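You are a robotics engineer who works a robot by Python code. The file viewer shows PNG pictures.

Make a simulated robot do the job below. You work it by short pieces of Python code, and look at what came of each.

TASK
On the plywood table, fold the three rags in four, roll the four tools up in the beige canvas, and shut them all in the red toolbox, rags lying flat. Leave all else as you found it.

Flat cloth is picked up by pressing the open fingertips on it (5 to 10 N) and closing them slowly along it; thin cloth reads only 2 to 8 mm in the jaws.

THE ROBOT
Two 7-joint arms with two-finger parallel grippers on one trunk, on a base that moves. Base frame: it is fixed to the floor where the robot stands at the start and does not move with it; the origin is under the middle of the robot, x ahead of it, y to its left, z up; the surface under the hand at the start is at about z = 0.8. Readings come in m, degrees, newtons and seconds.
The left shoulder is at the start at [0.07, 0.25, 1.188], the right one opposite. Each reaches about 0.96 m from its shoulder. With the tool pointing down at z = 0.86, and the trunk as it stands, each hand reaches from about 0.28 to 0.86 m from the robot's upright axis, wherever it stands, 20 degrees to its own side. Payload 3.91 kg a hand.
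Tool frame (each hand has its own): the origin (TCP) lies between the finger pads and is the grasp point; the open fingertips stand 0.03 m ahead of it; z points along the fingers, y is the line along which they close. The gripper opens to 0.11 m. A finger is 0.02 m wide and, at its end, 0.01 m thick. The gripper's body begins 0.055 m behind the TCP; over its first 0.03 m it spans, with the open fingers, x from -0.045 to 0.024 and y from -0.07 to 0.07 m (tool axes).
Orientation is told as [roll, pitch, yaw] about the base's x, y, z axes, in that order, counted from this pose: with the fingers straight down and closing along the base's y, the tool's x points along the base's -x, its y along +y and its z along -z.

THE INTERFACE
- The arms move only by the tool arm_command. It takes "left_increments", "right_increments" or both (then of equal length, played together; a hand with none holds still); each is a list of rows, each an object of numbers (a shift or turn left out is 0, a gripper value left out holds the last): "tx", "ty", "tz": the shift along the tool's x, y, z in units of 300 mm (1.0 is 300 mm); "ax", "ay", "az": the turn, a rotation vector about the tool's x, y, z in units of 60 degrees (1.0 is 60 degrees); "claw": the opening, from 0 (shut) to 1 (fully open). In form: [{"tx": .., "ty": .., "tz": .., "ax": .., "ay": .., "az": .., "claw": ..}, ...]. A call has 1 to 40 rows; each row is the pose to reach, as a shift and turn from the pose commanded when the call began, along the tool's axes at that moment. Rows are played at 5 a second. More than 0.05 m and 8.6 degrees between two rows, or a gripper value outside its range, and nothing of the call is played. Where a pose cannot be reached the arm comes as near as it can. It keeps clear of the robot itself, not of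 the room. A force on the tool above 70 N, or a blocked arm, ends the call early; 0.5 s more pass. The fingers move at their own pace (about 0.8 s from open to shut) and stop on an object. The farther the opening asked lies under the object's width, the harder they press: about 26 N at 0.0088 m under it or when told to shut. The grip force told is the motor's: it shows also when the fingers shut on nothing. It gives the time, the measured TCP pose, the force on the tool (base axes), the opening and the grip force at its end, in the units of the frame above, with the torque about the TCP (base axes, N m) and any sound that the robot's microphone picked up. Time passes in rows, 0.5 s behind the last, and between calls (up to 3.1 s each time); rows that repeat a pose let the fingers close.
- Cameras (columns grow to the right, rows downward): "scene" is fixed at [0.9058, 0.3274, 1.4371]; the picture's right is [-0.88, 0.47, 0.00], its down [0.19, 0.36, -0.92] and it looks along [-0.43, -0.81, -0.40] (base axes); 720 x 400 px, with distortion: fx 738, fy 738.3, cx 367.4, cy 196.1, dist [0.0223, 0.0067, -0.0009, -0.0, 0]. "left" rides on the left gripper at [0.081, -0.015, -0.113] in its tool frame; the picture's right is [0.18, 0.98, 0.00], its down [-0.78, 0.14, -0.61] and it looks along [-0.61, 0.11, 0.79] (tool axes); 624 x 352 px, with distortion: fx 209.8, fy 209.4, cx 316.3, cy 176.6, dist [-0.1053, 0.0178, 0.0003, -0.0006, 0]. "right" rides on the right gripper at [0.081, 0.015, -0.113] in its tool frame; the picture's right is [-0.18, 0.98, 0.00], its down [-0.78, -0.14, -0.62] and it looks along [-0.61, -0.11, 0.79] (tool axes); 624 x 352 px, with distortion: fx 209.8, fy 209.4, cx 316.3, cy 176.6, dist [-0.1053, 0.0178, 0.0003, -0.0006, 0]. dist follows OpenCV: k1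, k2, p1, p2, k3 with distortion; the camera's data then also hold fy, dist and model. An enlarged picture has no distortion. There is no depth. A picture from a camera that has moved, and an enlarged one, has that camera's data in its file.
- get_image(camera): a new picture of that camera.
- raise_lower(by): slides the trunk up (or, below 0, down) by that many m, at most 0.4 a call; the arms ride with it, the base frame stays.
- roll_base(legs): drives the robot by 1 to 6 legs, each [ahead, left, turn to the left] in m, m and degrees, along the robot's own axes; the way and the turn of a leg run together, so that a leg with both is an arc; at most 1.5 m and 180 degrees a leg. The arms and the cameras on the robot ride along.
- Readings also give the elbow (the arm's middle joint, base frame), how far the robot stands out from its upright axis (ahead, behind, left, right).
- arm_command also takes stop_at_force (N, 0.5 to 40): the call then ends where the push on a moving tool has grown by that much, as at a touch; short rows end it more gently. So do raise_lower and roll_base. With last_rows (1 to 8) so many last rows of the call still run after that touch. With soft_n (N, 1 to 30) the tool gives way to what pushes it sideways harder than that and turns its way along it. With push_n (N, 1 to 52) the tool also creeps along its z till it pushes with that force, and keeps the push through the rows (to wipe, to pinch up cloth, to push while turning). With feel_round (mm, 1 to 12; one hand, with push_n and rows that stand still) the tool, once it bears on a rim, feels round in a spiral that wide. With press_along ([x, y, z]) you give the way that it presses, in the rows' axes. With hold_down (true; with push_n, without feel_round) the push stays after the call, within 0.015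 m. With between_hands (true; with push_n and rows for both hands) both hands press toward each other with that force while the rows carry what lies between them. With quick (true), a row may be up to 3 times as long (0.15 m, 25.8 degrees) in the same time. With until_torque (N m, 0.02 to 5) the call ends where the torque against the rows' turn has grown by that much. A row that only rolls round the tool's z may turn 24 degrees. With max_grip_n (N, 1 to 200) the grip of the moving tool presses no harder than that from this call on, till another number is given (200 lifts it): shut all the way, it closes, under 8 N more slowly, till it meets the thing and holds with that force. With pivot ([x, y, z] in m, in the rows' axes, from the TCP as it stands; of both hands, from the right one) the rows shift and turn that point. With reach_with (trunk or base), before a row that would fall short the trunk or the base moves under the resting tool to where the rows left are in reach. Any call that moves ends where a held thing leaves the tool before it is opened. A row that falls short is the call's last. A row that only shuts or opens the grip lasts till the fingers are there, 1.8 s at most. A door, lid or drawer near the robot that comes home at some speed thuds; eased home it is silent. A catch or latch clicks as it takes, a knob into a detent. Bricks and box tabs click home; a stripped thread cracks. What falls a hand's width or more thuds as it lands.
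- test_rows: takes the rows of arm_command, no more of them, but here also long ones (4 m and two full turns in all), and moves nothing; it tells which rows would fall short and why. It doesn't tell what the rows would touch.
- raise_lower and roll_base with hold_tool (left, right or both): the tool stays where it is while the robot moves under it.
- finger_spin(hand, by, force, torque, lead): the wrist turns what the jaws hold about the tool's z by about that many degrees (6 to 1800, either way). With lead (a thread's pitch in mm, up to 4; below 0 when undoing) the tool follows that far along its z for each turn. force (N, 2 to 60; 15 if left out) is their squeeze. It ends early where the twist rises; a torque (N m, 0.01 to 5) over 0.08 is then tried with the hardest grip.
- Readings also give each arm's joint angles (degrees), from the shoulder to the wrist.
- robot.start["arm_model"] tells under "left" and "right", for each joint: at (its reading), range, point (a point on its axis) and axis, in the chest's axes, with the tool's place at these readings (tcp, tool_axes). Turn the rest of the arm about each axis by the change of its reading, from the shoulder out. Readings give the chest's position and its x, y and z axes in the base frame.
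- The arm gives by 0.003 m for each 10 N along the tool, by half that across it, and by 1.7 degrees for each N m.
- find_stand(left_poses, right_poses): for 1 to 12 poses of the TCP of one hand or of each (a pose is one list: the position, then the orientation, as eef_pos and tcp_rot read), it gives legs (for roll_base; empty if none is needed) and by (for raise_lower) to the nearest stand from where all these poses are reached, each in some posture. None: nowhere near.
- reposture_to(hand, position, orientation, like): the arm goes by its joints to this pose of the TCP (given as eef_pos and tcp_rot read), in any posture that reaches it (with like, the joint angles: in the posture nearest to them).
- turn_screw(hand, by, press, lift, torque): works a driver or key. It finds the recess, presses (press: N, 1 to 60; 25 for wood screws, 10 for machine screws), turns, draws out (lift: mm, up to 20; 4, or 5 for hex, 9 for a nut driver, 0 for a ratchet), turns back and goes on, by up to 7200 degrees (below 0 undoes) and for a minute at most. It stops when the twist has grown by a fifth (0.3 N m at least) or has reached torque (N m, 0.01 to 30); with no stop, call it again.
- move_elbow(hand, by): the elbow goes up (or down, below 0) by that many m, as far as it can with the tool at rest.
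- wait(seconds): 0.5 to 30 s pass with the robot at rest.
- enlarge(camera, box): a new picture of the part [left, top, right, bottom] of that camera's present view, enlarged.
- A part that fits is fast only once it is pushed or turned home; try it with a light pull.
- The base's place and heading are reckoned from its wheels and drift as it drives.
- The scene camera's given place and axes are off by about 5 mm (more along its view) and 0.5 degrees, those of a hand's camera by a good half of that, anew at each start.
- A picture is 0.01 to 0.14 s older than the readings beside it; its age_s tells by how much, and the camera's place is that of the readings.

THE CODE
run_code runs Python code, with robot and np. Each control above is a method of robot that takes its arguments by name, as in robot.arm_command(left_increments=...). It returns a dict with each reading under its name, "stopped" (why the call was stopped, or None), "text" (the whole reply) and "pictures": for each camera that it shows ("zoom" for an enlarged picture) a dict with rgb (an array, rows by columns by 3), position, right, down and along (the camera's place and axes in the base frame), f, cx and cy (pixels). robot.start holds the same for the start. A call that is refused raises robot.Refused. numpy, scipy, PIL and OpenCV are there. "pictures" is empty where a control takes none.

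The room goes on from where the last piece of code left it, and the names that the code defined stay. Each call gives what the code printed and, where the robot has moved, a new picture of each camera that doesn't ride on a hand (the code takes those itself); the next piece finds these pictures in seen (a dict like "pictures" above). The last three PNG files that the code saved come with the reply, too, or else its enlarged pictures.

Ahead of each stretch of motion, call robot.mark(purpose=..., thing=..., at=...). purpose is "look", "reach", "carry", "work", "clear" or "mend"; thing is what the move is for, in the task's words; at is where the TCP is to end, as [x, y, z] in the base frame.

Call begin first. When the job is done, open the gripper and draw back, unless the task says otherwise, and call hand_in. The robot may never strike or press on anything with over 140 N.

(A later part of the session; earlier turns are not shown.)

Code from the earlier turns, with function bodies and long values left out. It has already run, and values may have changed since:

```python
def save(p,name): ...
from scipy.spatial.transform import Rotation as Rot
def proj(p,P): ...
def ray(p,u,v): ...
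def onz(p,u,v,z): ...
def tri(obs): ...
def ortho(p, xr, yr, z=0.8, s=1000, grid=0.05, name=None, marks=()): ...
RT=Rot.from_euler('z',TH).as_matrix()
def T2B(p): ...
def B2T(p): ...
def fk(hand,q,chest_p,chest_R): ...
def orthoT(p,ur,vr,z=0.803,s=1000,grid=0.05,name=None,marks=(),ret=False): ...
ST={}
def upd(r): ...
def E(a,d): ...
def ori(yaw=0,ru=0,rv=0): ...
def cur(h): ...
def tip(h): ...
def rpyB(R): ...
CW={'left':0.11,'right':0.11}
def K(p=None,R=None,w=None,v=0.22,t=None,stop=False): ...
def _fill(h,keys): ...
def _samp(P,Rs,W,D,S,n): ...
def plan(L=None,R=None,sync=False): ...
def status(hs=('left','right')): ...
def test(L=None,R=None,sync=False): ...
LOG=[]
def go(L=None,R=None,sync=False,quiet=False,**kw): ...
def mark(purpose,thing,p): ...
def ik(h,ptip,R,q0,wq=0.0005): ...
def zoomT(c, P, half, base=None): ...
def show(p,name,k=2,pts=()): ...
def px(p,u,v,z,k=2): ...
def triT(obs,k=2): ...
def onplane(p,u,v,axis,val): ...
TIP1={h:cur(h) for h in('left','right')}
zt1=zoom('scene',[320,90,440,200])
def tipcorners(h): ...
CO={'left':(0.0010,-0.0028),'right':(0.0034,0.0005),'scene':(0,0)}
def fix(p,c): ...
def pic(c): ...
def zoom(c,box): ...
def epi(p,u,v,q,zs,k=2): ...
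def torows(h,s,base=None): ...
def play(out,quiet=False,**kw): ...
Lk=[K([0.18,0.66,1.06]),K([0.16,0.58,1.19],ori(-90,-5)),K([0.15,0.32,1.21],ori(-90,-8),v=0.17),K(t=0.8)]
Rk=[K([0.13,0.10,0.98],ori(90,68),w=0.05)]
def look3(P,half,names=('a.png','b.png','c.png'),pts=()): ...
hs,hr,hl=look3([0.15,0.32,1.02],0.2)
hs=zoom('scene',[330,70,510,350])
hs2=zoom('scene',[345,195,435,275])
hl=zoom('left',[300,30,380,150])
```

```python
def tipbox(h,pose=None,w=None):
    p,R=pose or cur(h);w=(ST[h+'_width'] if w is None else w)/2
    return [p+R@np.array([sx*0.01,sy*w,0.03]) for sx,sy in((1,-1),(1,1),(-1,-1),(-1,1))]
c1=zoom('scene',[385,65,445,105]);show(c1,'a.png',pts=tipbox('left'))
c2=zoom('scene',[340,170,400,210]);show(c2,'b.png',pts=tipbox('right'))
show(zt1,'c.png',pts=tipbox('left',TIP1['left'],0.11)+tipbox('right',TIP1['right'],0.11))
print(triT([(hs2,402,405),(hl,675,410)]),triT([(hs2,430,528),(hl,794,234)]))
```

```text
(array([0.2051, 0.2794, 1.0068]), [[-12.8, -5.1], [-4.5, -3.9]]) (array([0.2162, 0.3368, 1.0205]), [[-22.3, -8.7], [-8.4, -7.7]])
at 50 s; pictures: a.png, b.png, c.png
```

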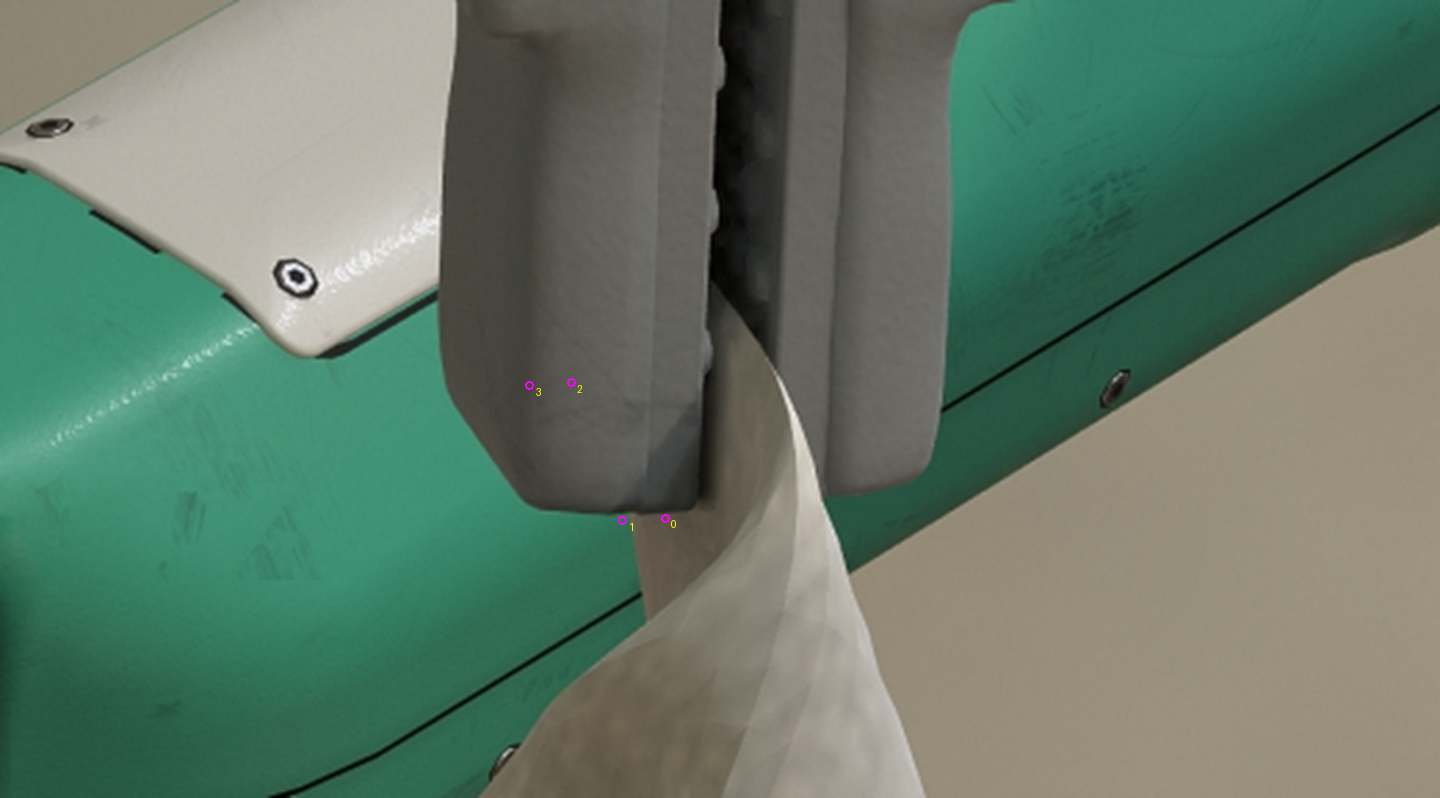

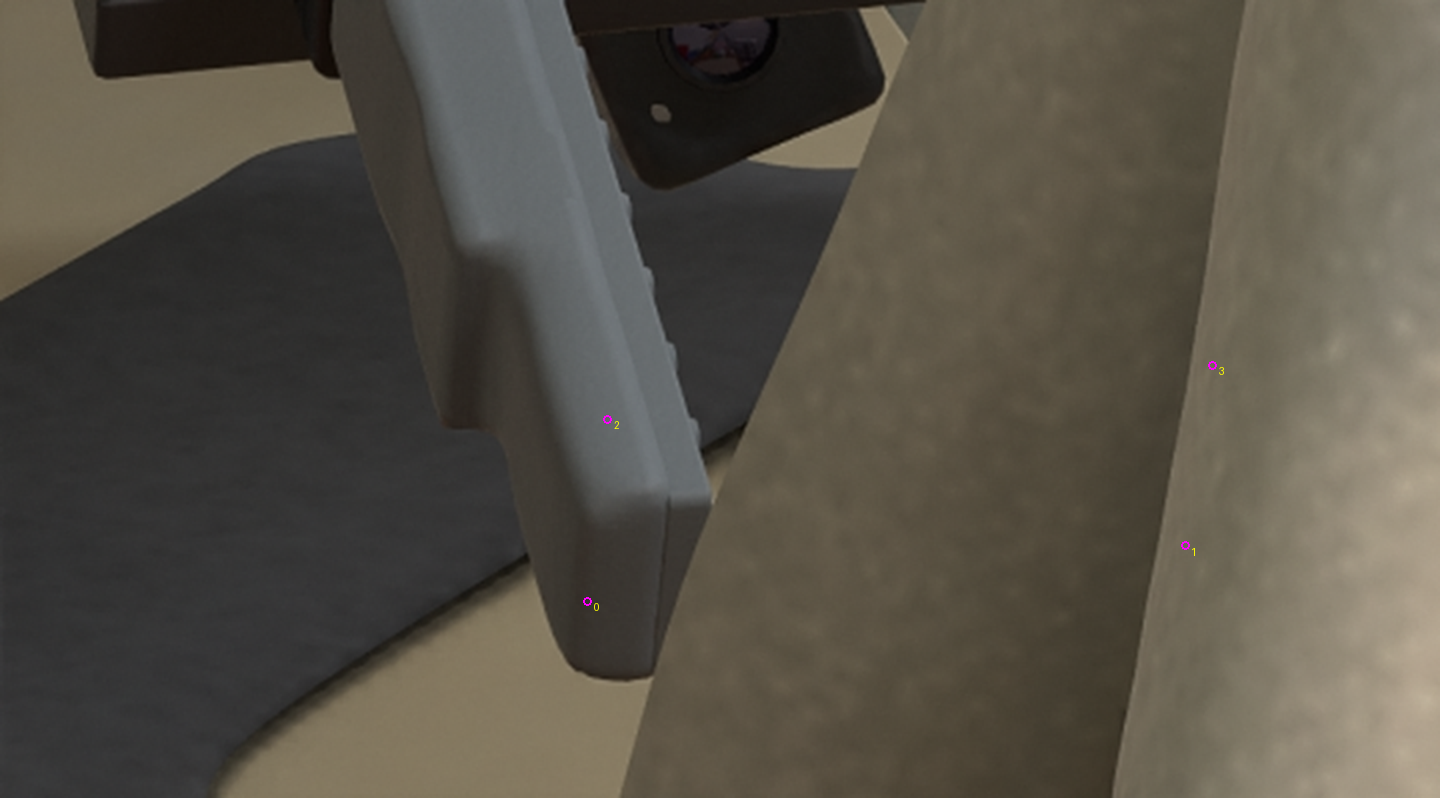

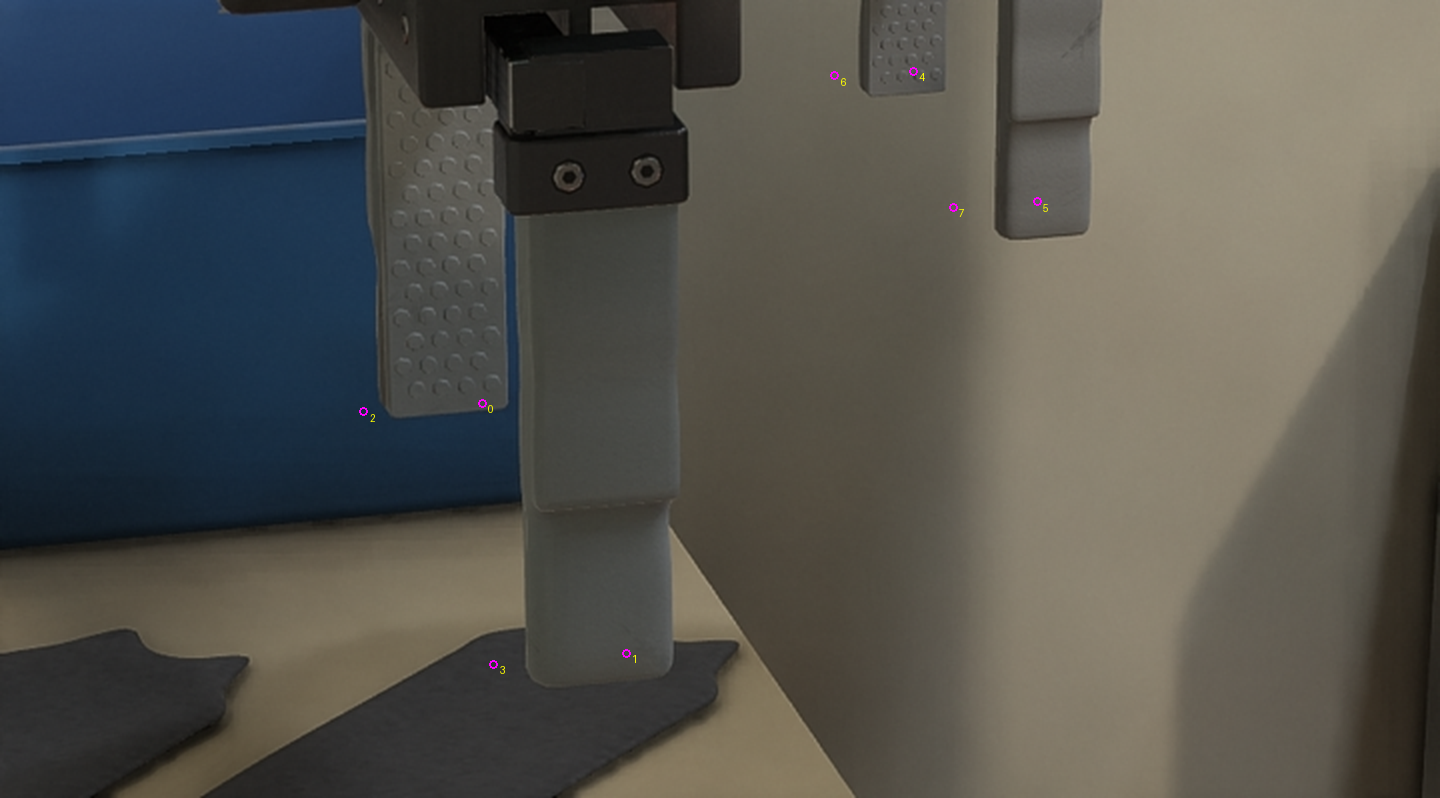

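```python
SO=(4.8,2.5)
def fix(p,c):
    if not p.get('fixed'):
        p['position']=np.asarray(p['position'])-CO[c][0]*np.asarray(p['right'])-CO[c][1]*np.asarray(p['down']);p['fixed']=True
    if c=='scene' and not p.get('sfix'):
        p['cx']=p['cx']+SO[0]*p['f']/738;p['cy']=p['cy']+SO[1]*p['f']/738;p['sfix']=True
    return p
for p in(hs,hs2):fix(p,'scene')
def oncurve(pa,u,v,pb,poly,k=2,rng=(0.05,1.5)):
    o=np.asarray(pa['position']);d=ray(pa,u/k-.25,v/k-.25);s=np.arange(rng[0],rng[1],0.0005);P=o+s[:,None]*d
    uv=(proj(pb,P)+.25)*k;poly=np.array(poly,float)
    dense=np.concatenate([np.linspace(poly[i],poly[i+1],100) for i in range(len(poly)-1)])
    D=np.nan_to_num(np.linalg.norm(uv[:,None]-dense[None],axis=2).min(1),nan=1e9);i=D.argmin();return B2T(P[i]),round(D[i],1)
X1,e=triT([(hs2,402,405),(hl,675,410)]);print('X1',X1,e)
X2,e=triT([(hs2,430,528),(hl,794,234)]);print('X2',X2,e)
print('bottom',triT([(hs,836,762),(hr,596,-3)]))
bot=[(310,392),(345,380),(390,365),(480,365),(540,340),(620,280),(640,215),(660,180)]
print('bottom edge',oncurve(hl,630,375,hr,bot),oncurve(hl,655,390,hr,bot))
up=[(402,405),(445,230),(515,0)]
print('up edge',oncurve(hl,655,455,hs2,up),oncurve(hl,630,487,hs2,up))
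print('dist to hand',np.linalg.norm(X1-tip('left')))
hr2=zoom('right',[220,90,380,200]);show(hr2,'a.png',pts=[X1,X2])
```

```text
X1 [0.208  0.2785 1.0088] [[-0.4, 0.0], [-0.1, -0.1]]
X2 [0.2188 0.3358 1.0223] [[-9.9, -3.7], [-3.7, -3.3]]
bottom (array([0.1035, 0.3869, 0.907 ]), [[-2.6, 1.4], [3.6, 1.1]])
bottom edge (array([0.1925, 0.2849, 1.0059]), np.float64(0.2)) (array([0.2007, 0.2825, 1.0072]), np.float64(0.7))
up edge (array([0.2005, 0.2758, 1.0351]), np.float64(0.3)) (array([0.1974, 0.262 , 1.0292]), np.float64(0.3))
dist to hand 0.21261491710362526
at 50 s; pictures: a.png
```

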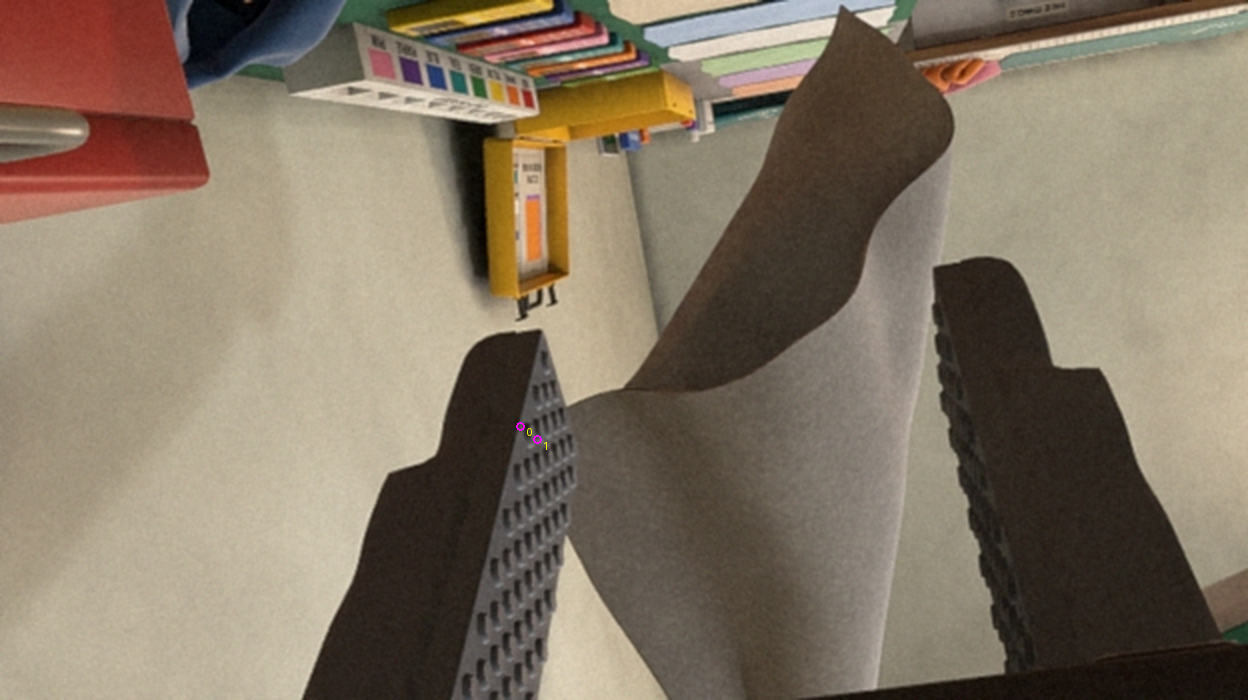

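```python
def side(head,tilt): return E('z',head-90)@ori(90,tilt)
RL=E('z',-85)@ori(-90,-8)
Xp=np.array([0.18,0.32,1.21])+E('z',-85)@(X1-tip('left'));print(Xp)
RR=side(72,78);pre=Xp+[0,0,0.012]-0.075*RR[:,2]
Lk=[K([0.18,0.32,1.21],RL),K(t=0.6)];Rk=[K(pre,RR,w=0.04)]
test(L=Lk,R=Rk)
mark('reach','grey rag, second corner',Xp)
go(L=Lk,R=Rk)
hs,hr,hl=look3(Xp+[0,0,0.02],0.08,pts=[Xp])
```

```text
[0.1438 0.2586 1.0097]
19 rows: every row is in reach
t 54.6 rows 19
left tip [0.1791 0.3197 1.2099] z [-0.14 -0.01 -0.99] x [ 0.99  0.09 -0.14] w 0.0025 g 23.2 F [-0.2  0.  -0.5] q [113.9, 12.5, -86.1, 82.3, 120.1, -103.0, -100.0]
right tip [0.1209 0.1887 1.0379] z [ 0.3   0.93 -0.21] x [-0.07 -0.2  -0.98] w 0.041 g 0.1 F [-0.1 -0.2  0. ] q [58.4, 77.9, -73.9, 129.4, 151.2, -21.1, -79.3]
at 55 s; pictures: scene, a.png, b.png, c.png
```

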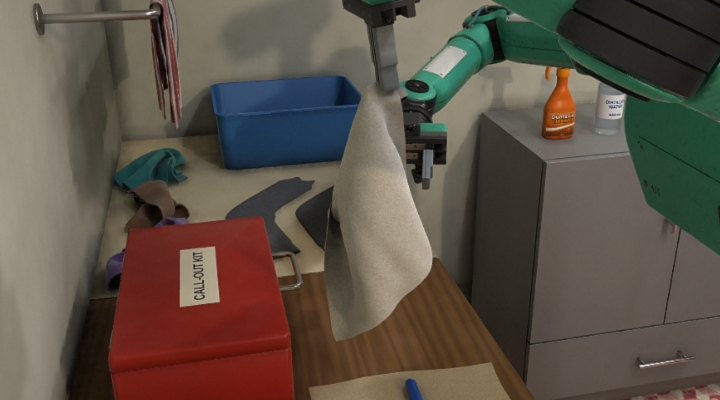

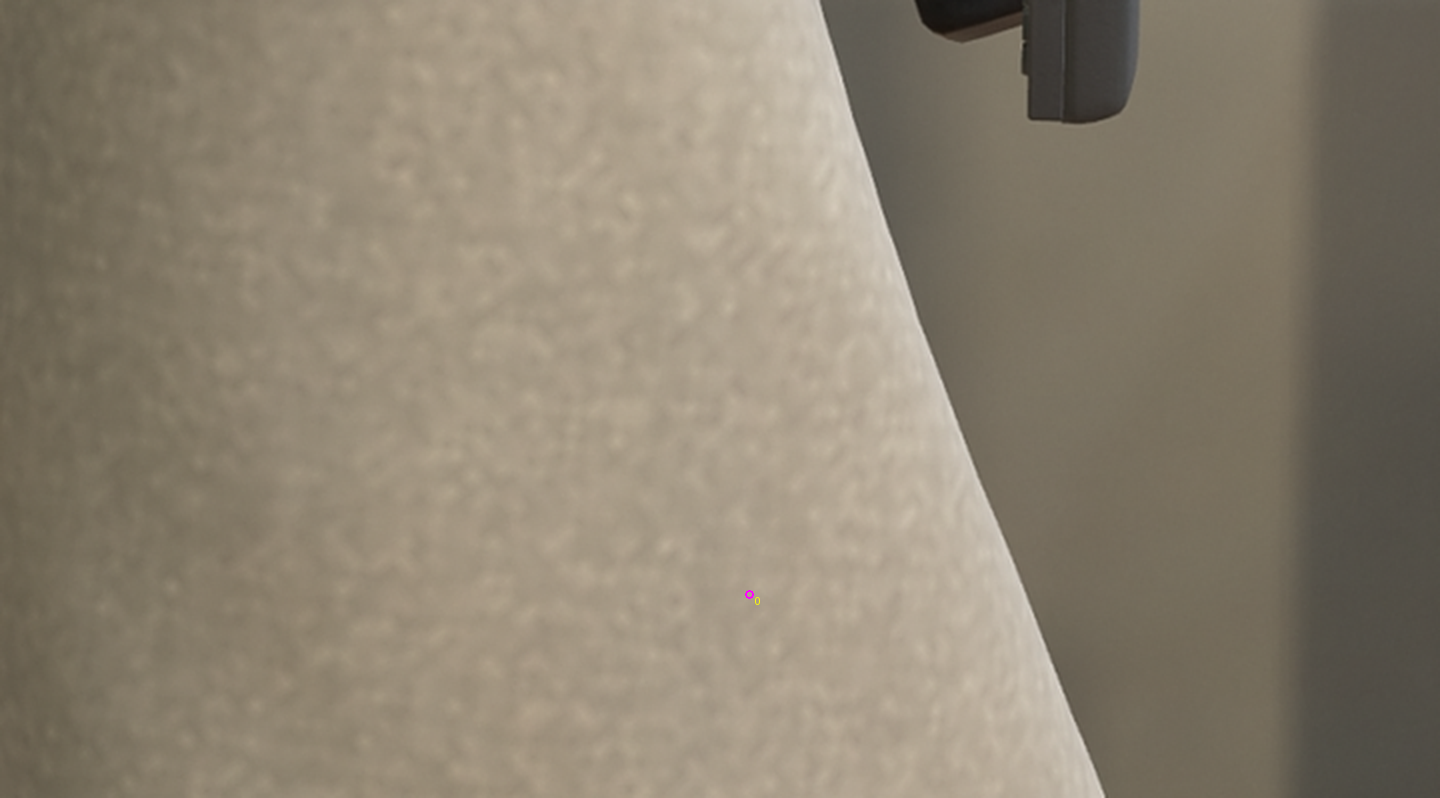

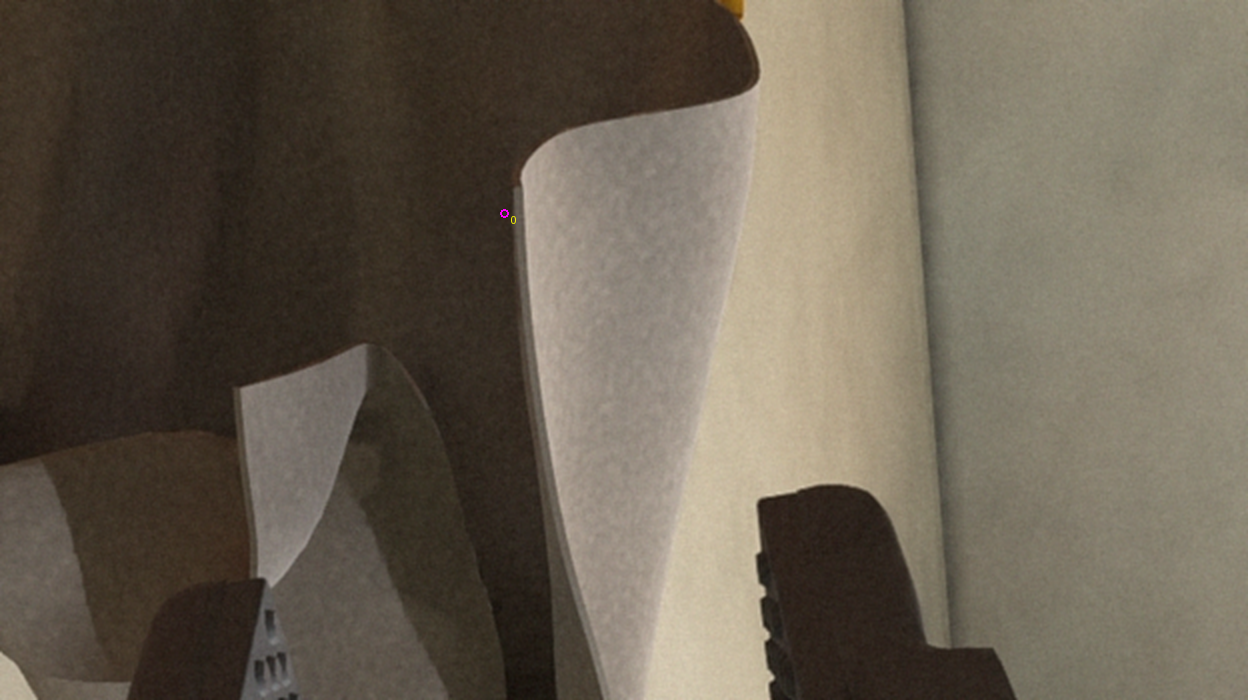

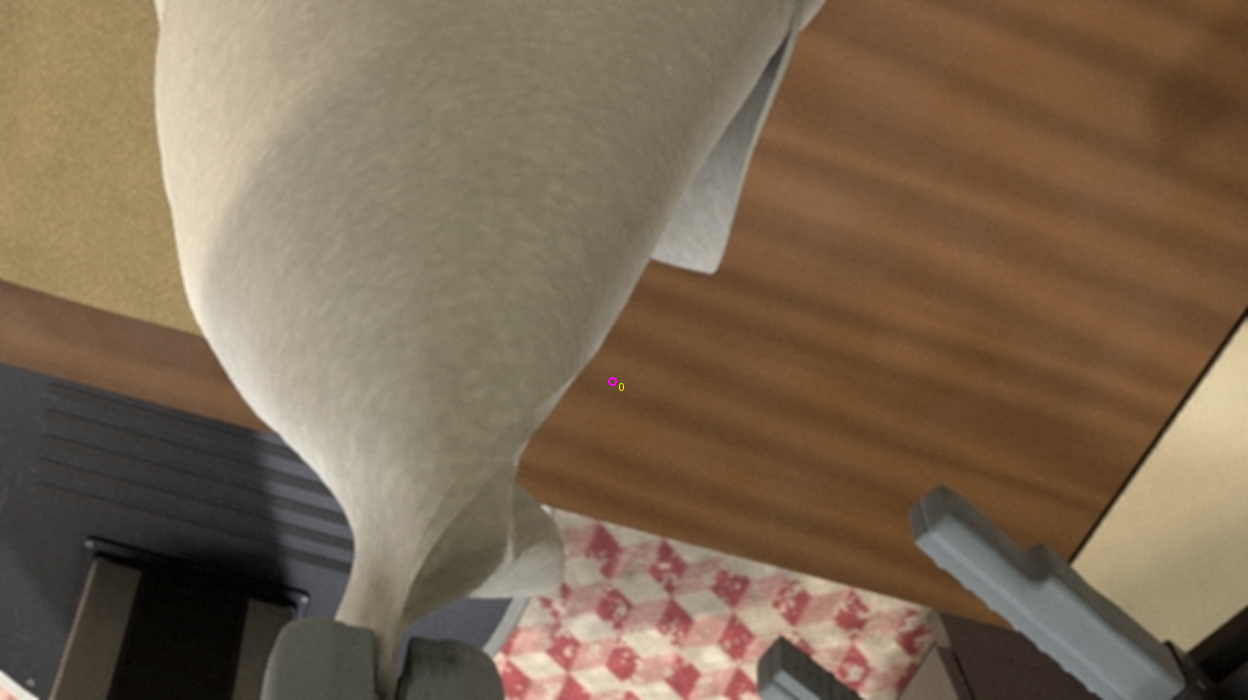

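```python
def along(p,u,v,ds,k=2):
    d=RT.T@ray(p,u/k-.25,v/k-.25);return [B2T(p['position'])+s*d for s in ds]
d0=np.linalg.norm(Xp-B2T(hr['position']));print(d0)
c=along(hr,518,187,d0+np.arange(0,0.06,0.01));print(np.array(c),[np.linalg.norm(x-tip('left')).round(4) for x in c])
print('X2',triT([(hr,237,388),(hl,714,273)]))
hl2=zoom('left',[290,20,390,150]);show(hl2,'a.png',pts=c)
hrA=hr;show(pic('right'),'b.png',pts=c)
```

```text
0.23019208105844272
[[0.1419 0.2595 1.0072]
 [0.1454 0.2688 1.0081]
 [0.1489 0.2782 1.0089]
 [0.1524 0.2875 1.0097]
 [0.1559 0.2969 1.0105]
 [0.1593 0.3062 1.0113]] [np.float64(0.2146), np.float64(0.2108), np.float64(0.2074), np.float64(0.2045), np.float64(0.202), np.float64(0.2)]
X2 (array([0.178, 0.25 , 1.024]), [[1.3, -0.1], [0.6, -0.5]])
at 55 s; pictures: a.png, b.png
```

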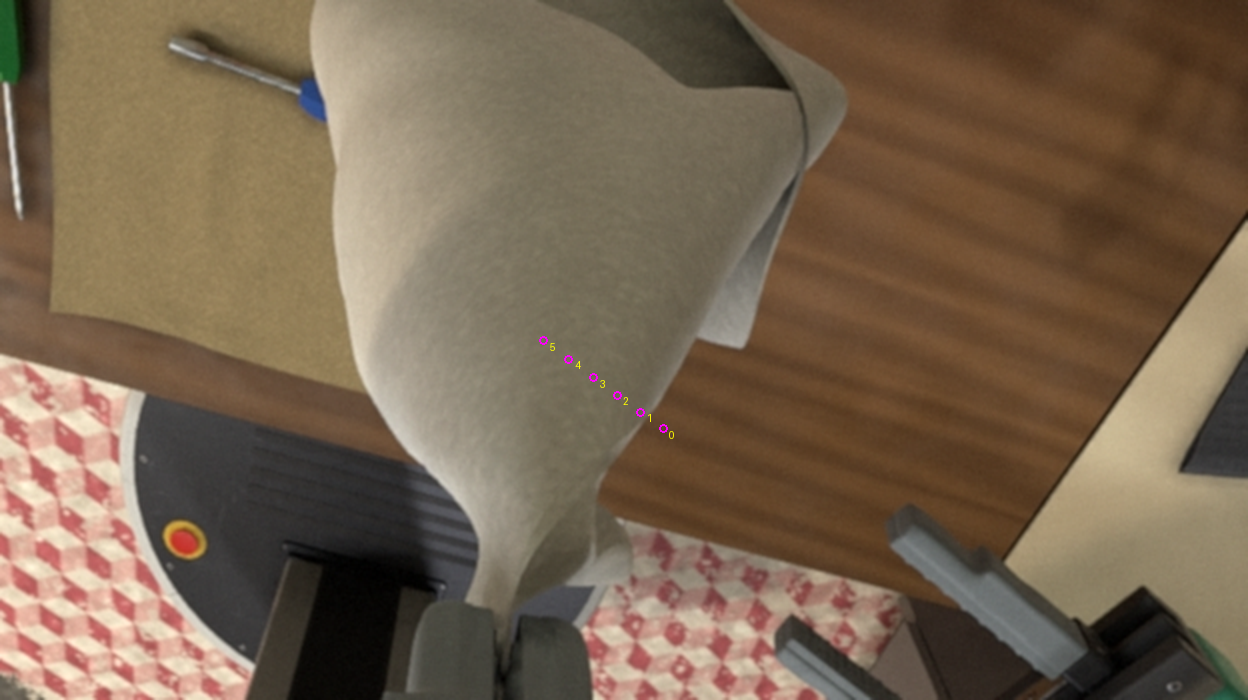

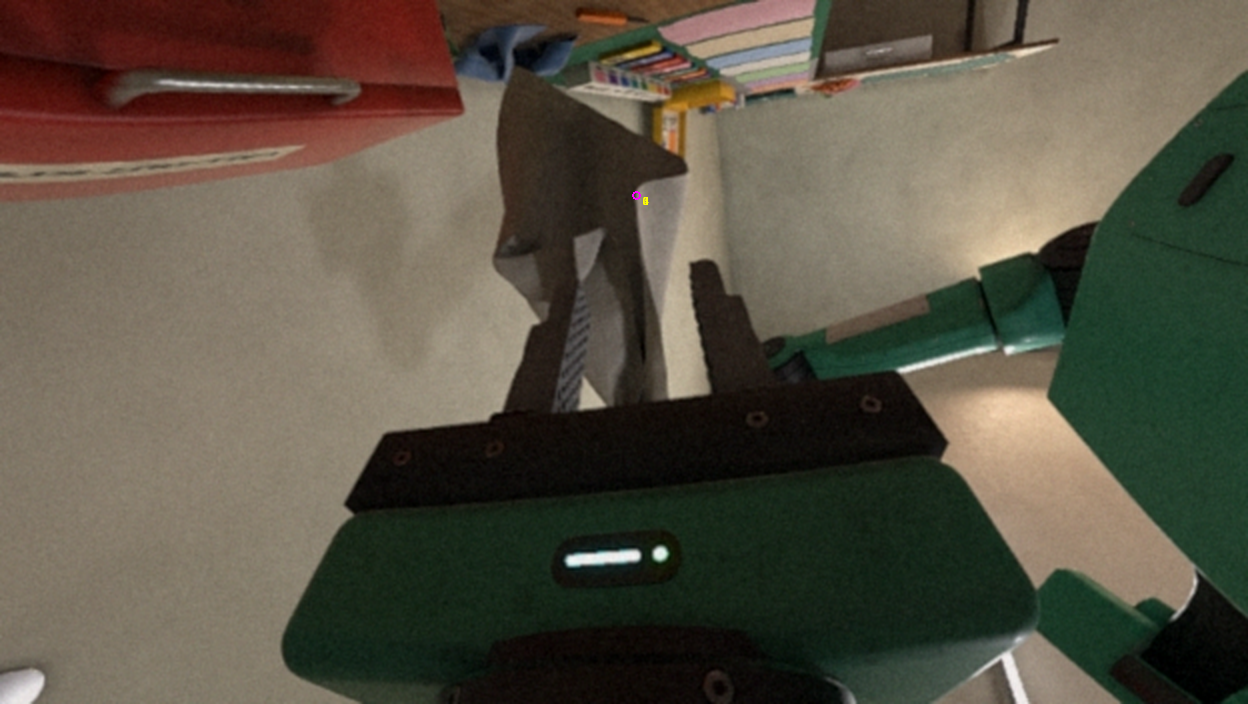

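```python
X1=np.array([0.146,0.270,1.008])
go(R=[K(X1+[0,0,0.013]-0.008*RR[:,2],RR,w=0.028,v=0.12)])
hrB=zoom('right',[270,110,370,190]);show(hrB,'a.png',pts=c+tipbox('right'))
hl2=zoom('left',[310,60,390,140]);show(hl2,'b.png',pts=c+tipbox('right'))
```

```text
t 56.1 rows 5
right tip [0.1437 0.2632 1.0221] z [ 0.3   0.93 -0.21] x [-0.06 -0.2  -0.98] w 0.03 g 0.0 F [-0.  -0.2  0.1] q [69.6, 65.5, -87.3, 127.8, 134.0, -10.4, -62.4]
at 56 s; pictures: scene, a.png, b.png
```

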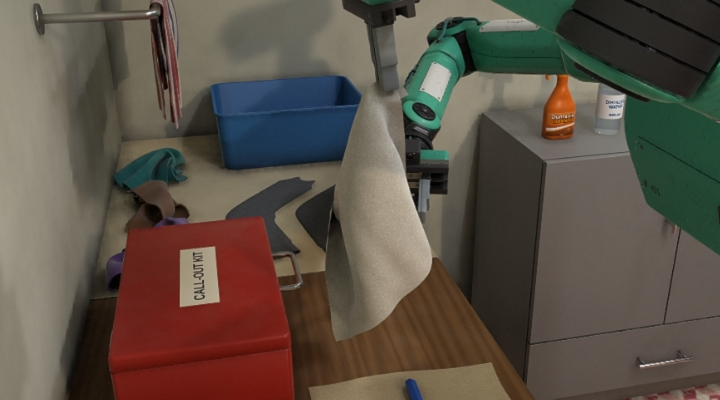

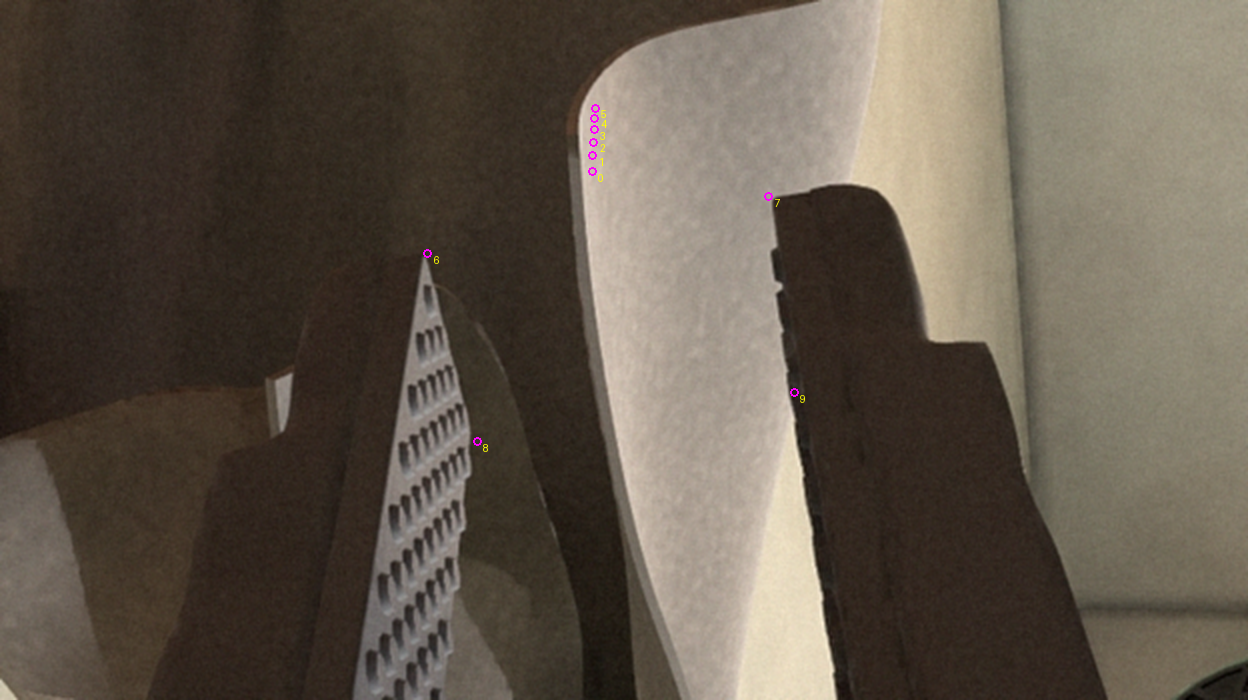

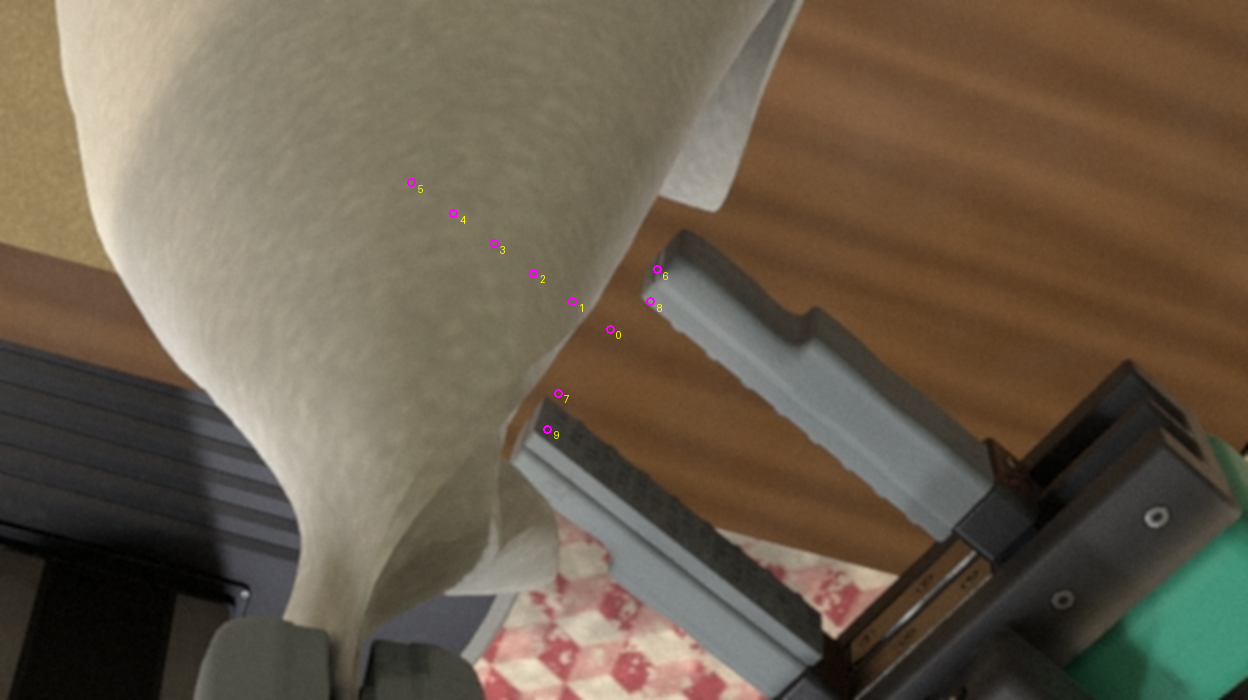

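```python
X1=np.array([0.1475,0.271,1.008])
go(R=[K(X1+[0,0,0.013]+0.02*RR[:,2],RR,v=0.08,stop=True),K(w=0.0,t=0.4),K(t=0.4)])
hrB=zoom('right',[270,110,370,190]);show(hrB,'a.png')
print(np.linalg.norm(tip('left')-tip('right')))
```

```text
t 58.5 rows 7
right tip [0.1526 0.289  1.0169] z [ 0.3   0.93 -0.2 ] x [-0.06 -0.19 -0.98] w 0.002 g 25.9 F [-0.2 -0.4 -0.2] q [72.0, 61.0, -90.8, 126.2, 131.3, -6.9, -59.5]
0.197265374725273
at 59 s; pictures: scene, a.png
```

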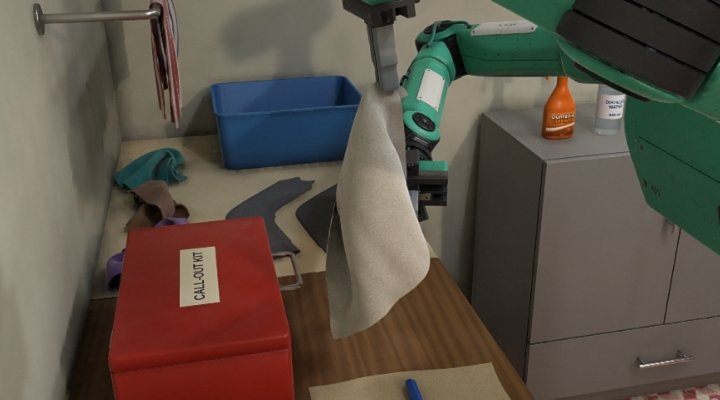

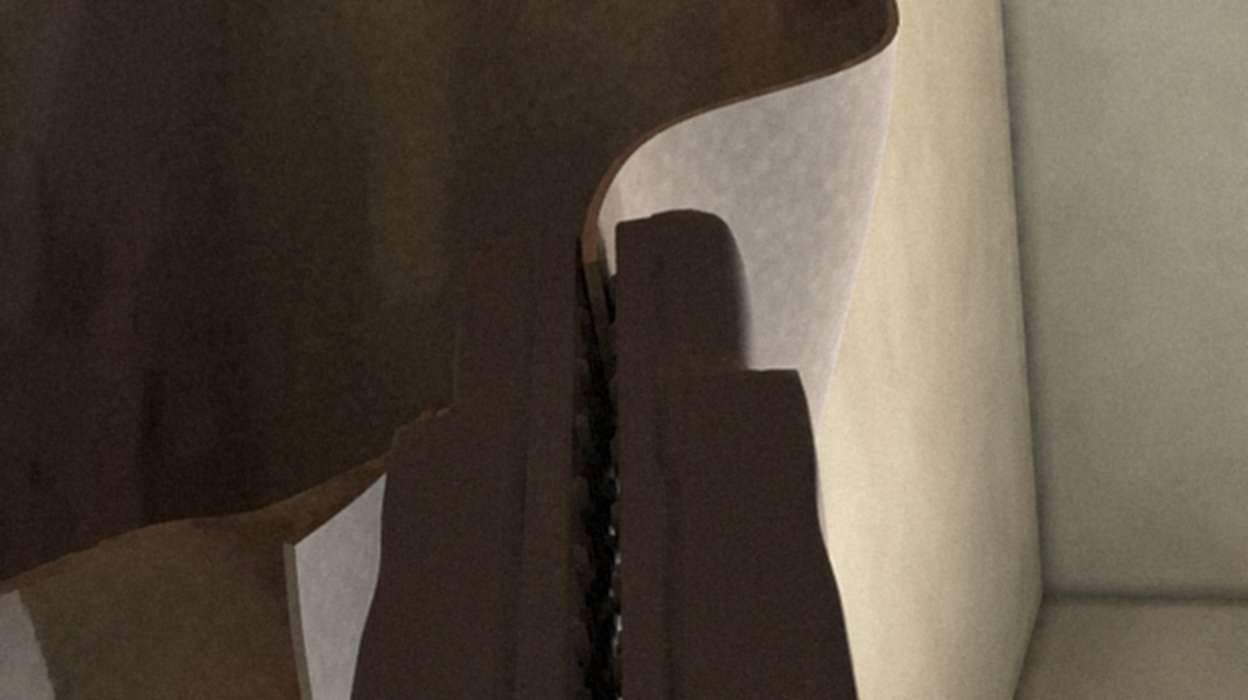

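```python
Lk=[K([0.175,0.315,1.195]),K([0.17,0.30,1.15]),K([0.165,0.277,1.11],E('z',-95)@ori(-90,-3)),K(t=0.6)]
Rk=[K([0.155,0.195,1.04],side(80,48)),K([0.16,0.115,1.085],side(87,22)),K([0.165,0.075,1.11],side(90,4)),K(t=0.6)]
test(L=Lk,R=Rk,sync=True)
mark('work','grey rag, spread between the hands',[0.165,0.075,1.11])
go(L=Lk,R=Rk,sync=True)
hs=zoom('scene',[300,90,480,330]);show(hs,'a.png')
hr=zoom('right',[220,0,420,180]);show(hr,'b.png');hl=zoom('left',[260,0,500,200]);show(hl,'c.png')
```

```text
15 rows: every row is in reach
t 61.7 rows 15
left tip [0.1651 0.2752 1.1095] z [-0.05 -0.   -1.  ] x [ 0.99 -0.09 -0.05] w 0.0027 g 25.1 F [ 0.2 -2.5  0. ] q [107.4, 9.0, -89.4, 90.2, 110.0, -93.4, -102.6]
right tip [0.167  0.0761 1.1117] z [-0.01  0.07 -1.  ] x [ 0.   -1.   -0.07] w 0.0018 g 25.5 F [-0.3  2.5 -0.5] q [127.8, 54.1, -114.7, 110.9, 114.7, -86.2, -38.8]
at 63 s; pictures: scene, a.png, b.png, c.png
```

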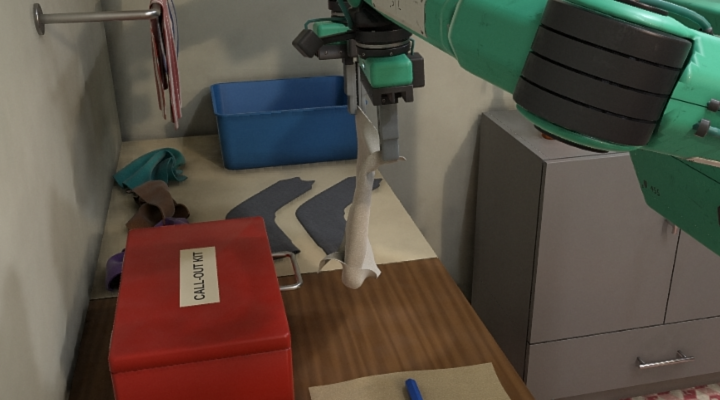

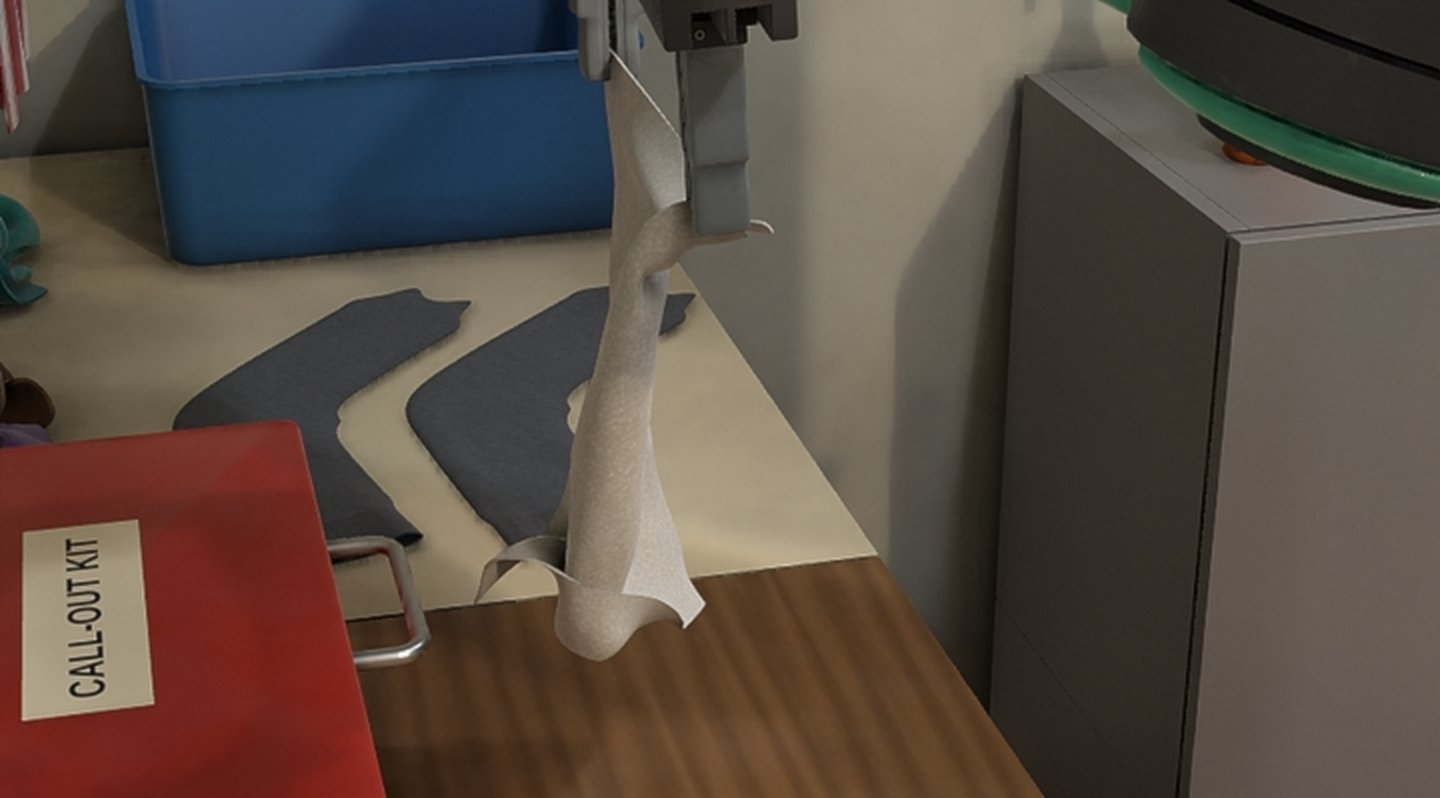

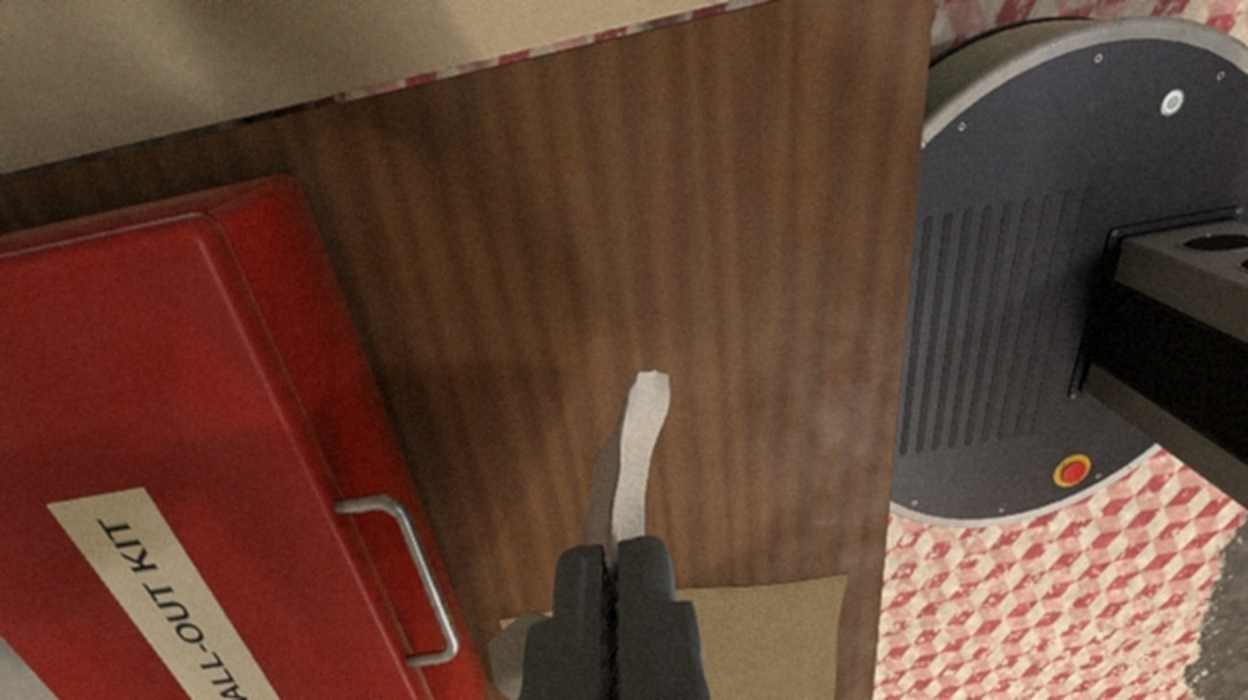

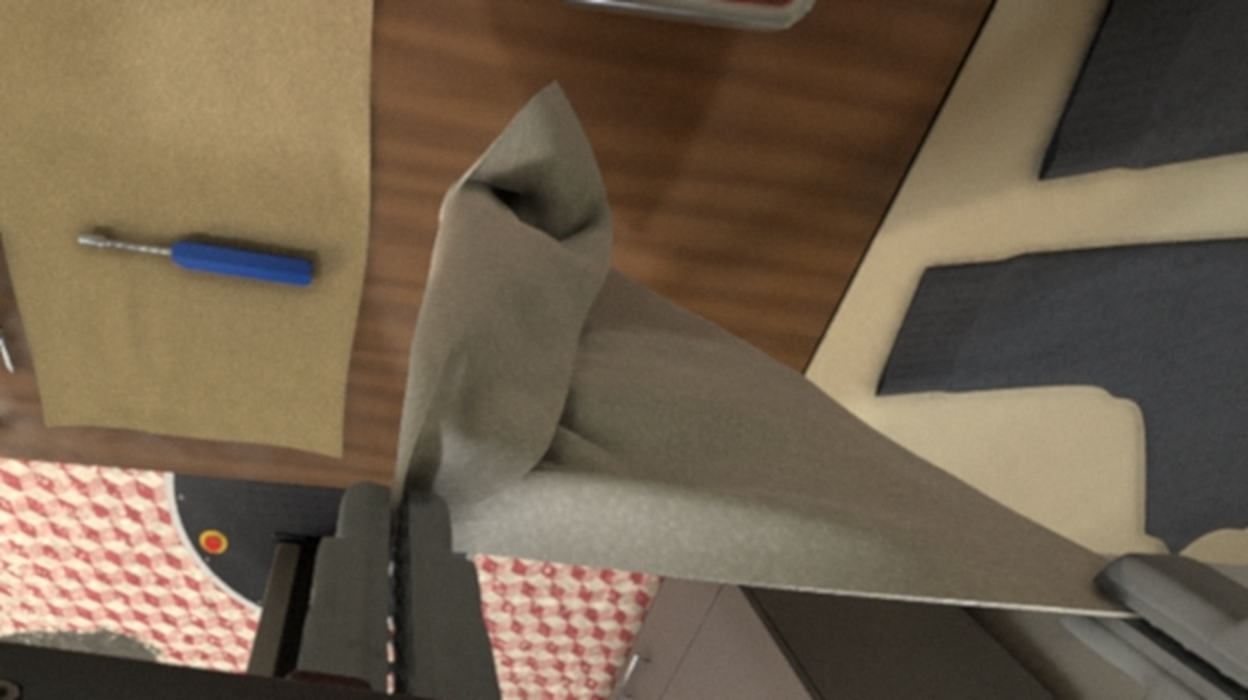

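```python
def sideL(head,tilt): return E('z',head+90)@ori(-90,-tilt)
Lk=[K([0.168,0.335,1.09],E('z',-60)@ori(-90,-20)),K([0.165,0.375,1.045],E('z',-20)@ori(-90,-50)),K([0.16,0.365,1.035],sideL(-80,70),stop=True),K(w=0.035,t=0.4),K([0.15,0.42,1.03],sideL(-75,78),v=0.12),K(t=1.0)]
Rk=[K([0.168,0.155,1.15]),K([0.17,0.24,1.195]),K([0.17,0.27,1.21],stop=True),K(t=0.4),K(),K(t=1.0)]
test(L=Lk,R=Rk,sync=True)
out=plan(Lk,Rk,True);print([round(np.linalg.norm(a[0]-b[0]),3) for a,b in zip(out['left'],out['right'])])
```

```text
30 rows: every row is in reach
[np.float64(0.198), np.float64(0.196), np.float64(0.194), np.float64(0.193), np.float64(0.191), np.float64(0.19), np.float64(0.189), np.float64(0.189), np.float64(0.19), np.float64(0.193), np.float64(0.195), np.float64(0.198), np.float64(0.201), np.float64(0.202), np.float64(0.202), np.float64(0.201), np.float64(0.2), np.float64(0.2), np.float64(0.199), np.float64(0.199), np.float64(0.199), np.float64(0.199), np.float64(0.209), np.float64(0.227), np.float64(0.235), np.float64(0.235), np.float64(0.235), np.float64(0.235), np.float64(0.235), np.float64(0.235)]
at 63 s; pictures: scene
```

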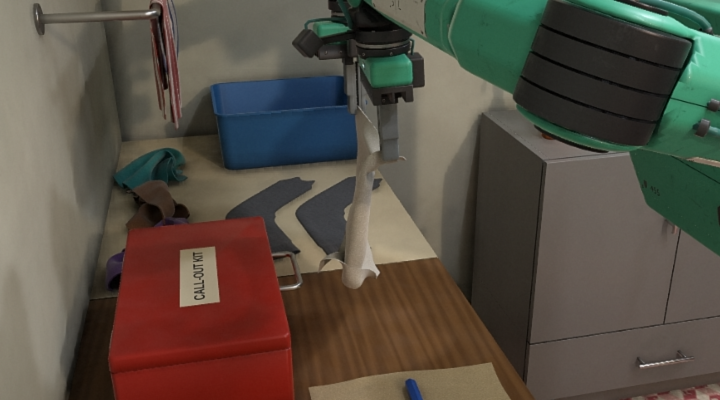

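```python
Lk=[K([0.168,0.33,1.095],E('z',-60)@ori(-90,-20)),K([0.165,0.365,1.055],E('z',-20)@ori(-90,-50)),K([0.16,0.355,1.045],sideL(-80,70),stop=True),K(w=0.035,t=0.4),K([0.15,0.42,1.03],sideL(-75,78),v=0.12),K(t=0.8)]
Rk=[K([0.168,0.155,1.15]),K([0.17,0.24,1.195]),K([0.17,0.27,1.21],stop=True),K(t=0.4),K(),K(t=0.8)]
mark('reach','grey rag, its corner taken singly',[0.15,0.42,1.03])
go(L=Lk,R=Rk,sync=True)
hs=zoom('scene',[300,70,480,340]);show(hs,'a.png')
hr=zoom('right',[240,0,400,170]);show(hr,'b.png');hl=zoom('left',[220,20,420,200]);show(hl,'c.png')
```

```text
t 70.3 rows 29
left tip [0.1513 0.4212 1.0311] z [ 0.26 -0.94 -0.21] x [-0.05  0.2  -0.98] w 0.0345 g 0.0 F [ 2.5 -1.4 -2.3] q [64.2, 63.1, -79.2, 126.0, 126.7, -15.0, -55.1]
right tip [0.1694 0.2721 1.2093] z [-0.    0.06 -1.  ] x [ 0.   -1.   -0.06] w 0.0018 g 25.9 F [-0.3 -0.2 -0.2] q [130.8, 28.0, -106.1, 99.0, 127.1, -86.1, -25.0]
at 72 s; pictures: scene, a.png, b.png, c.png
```

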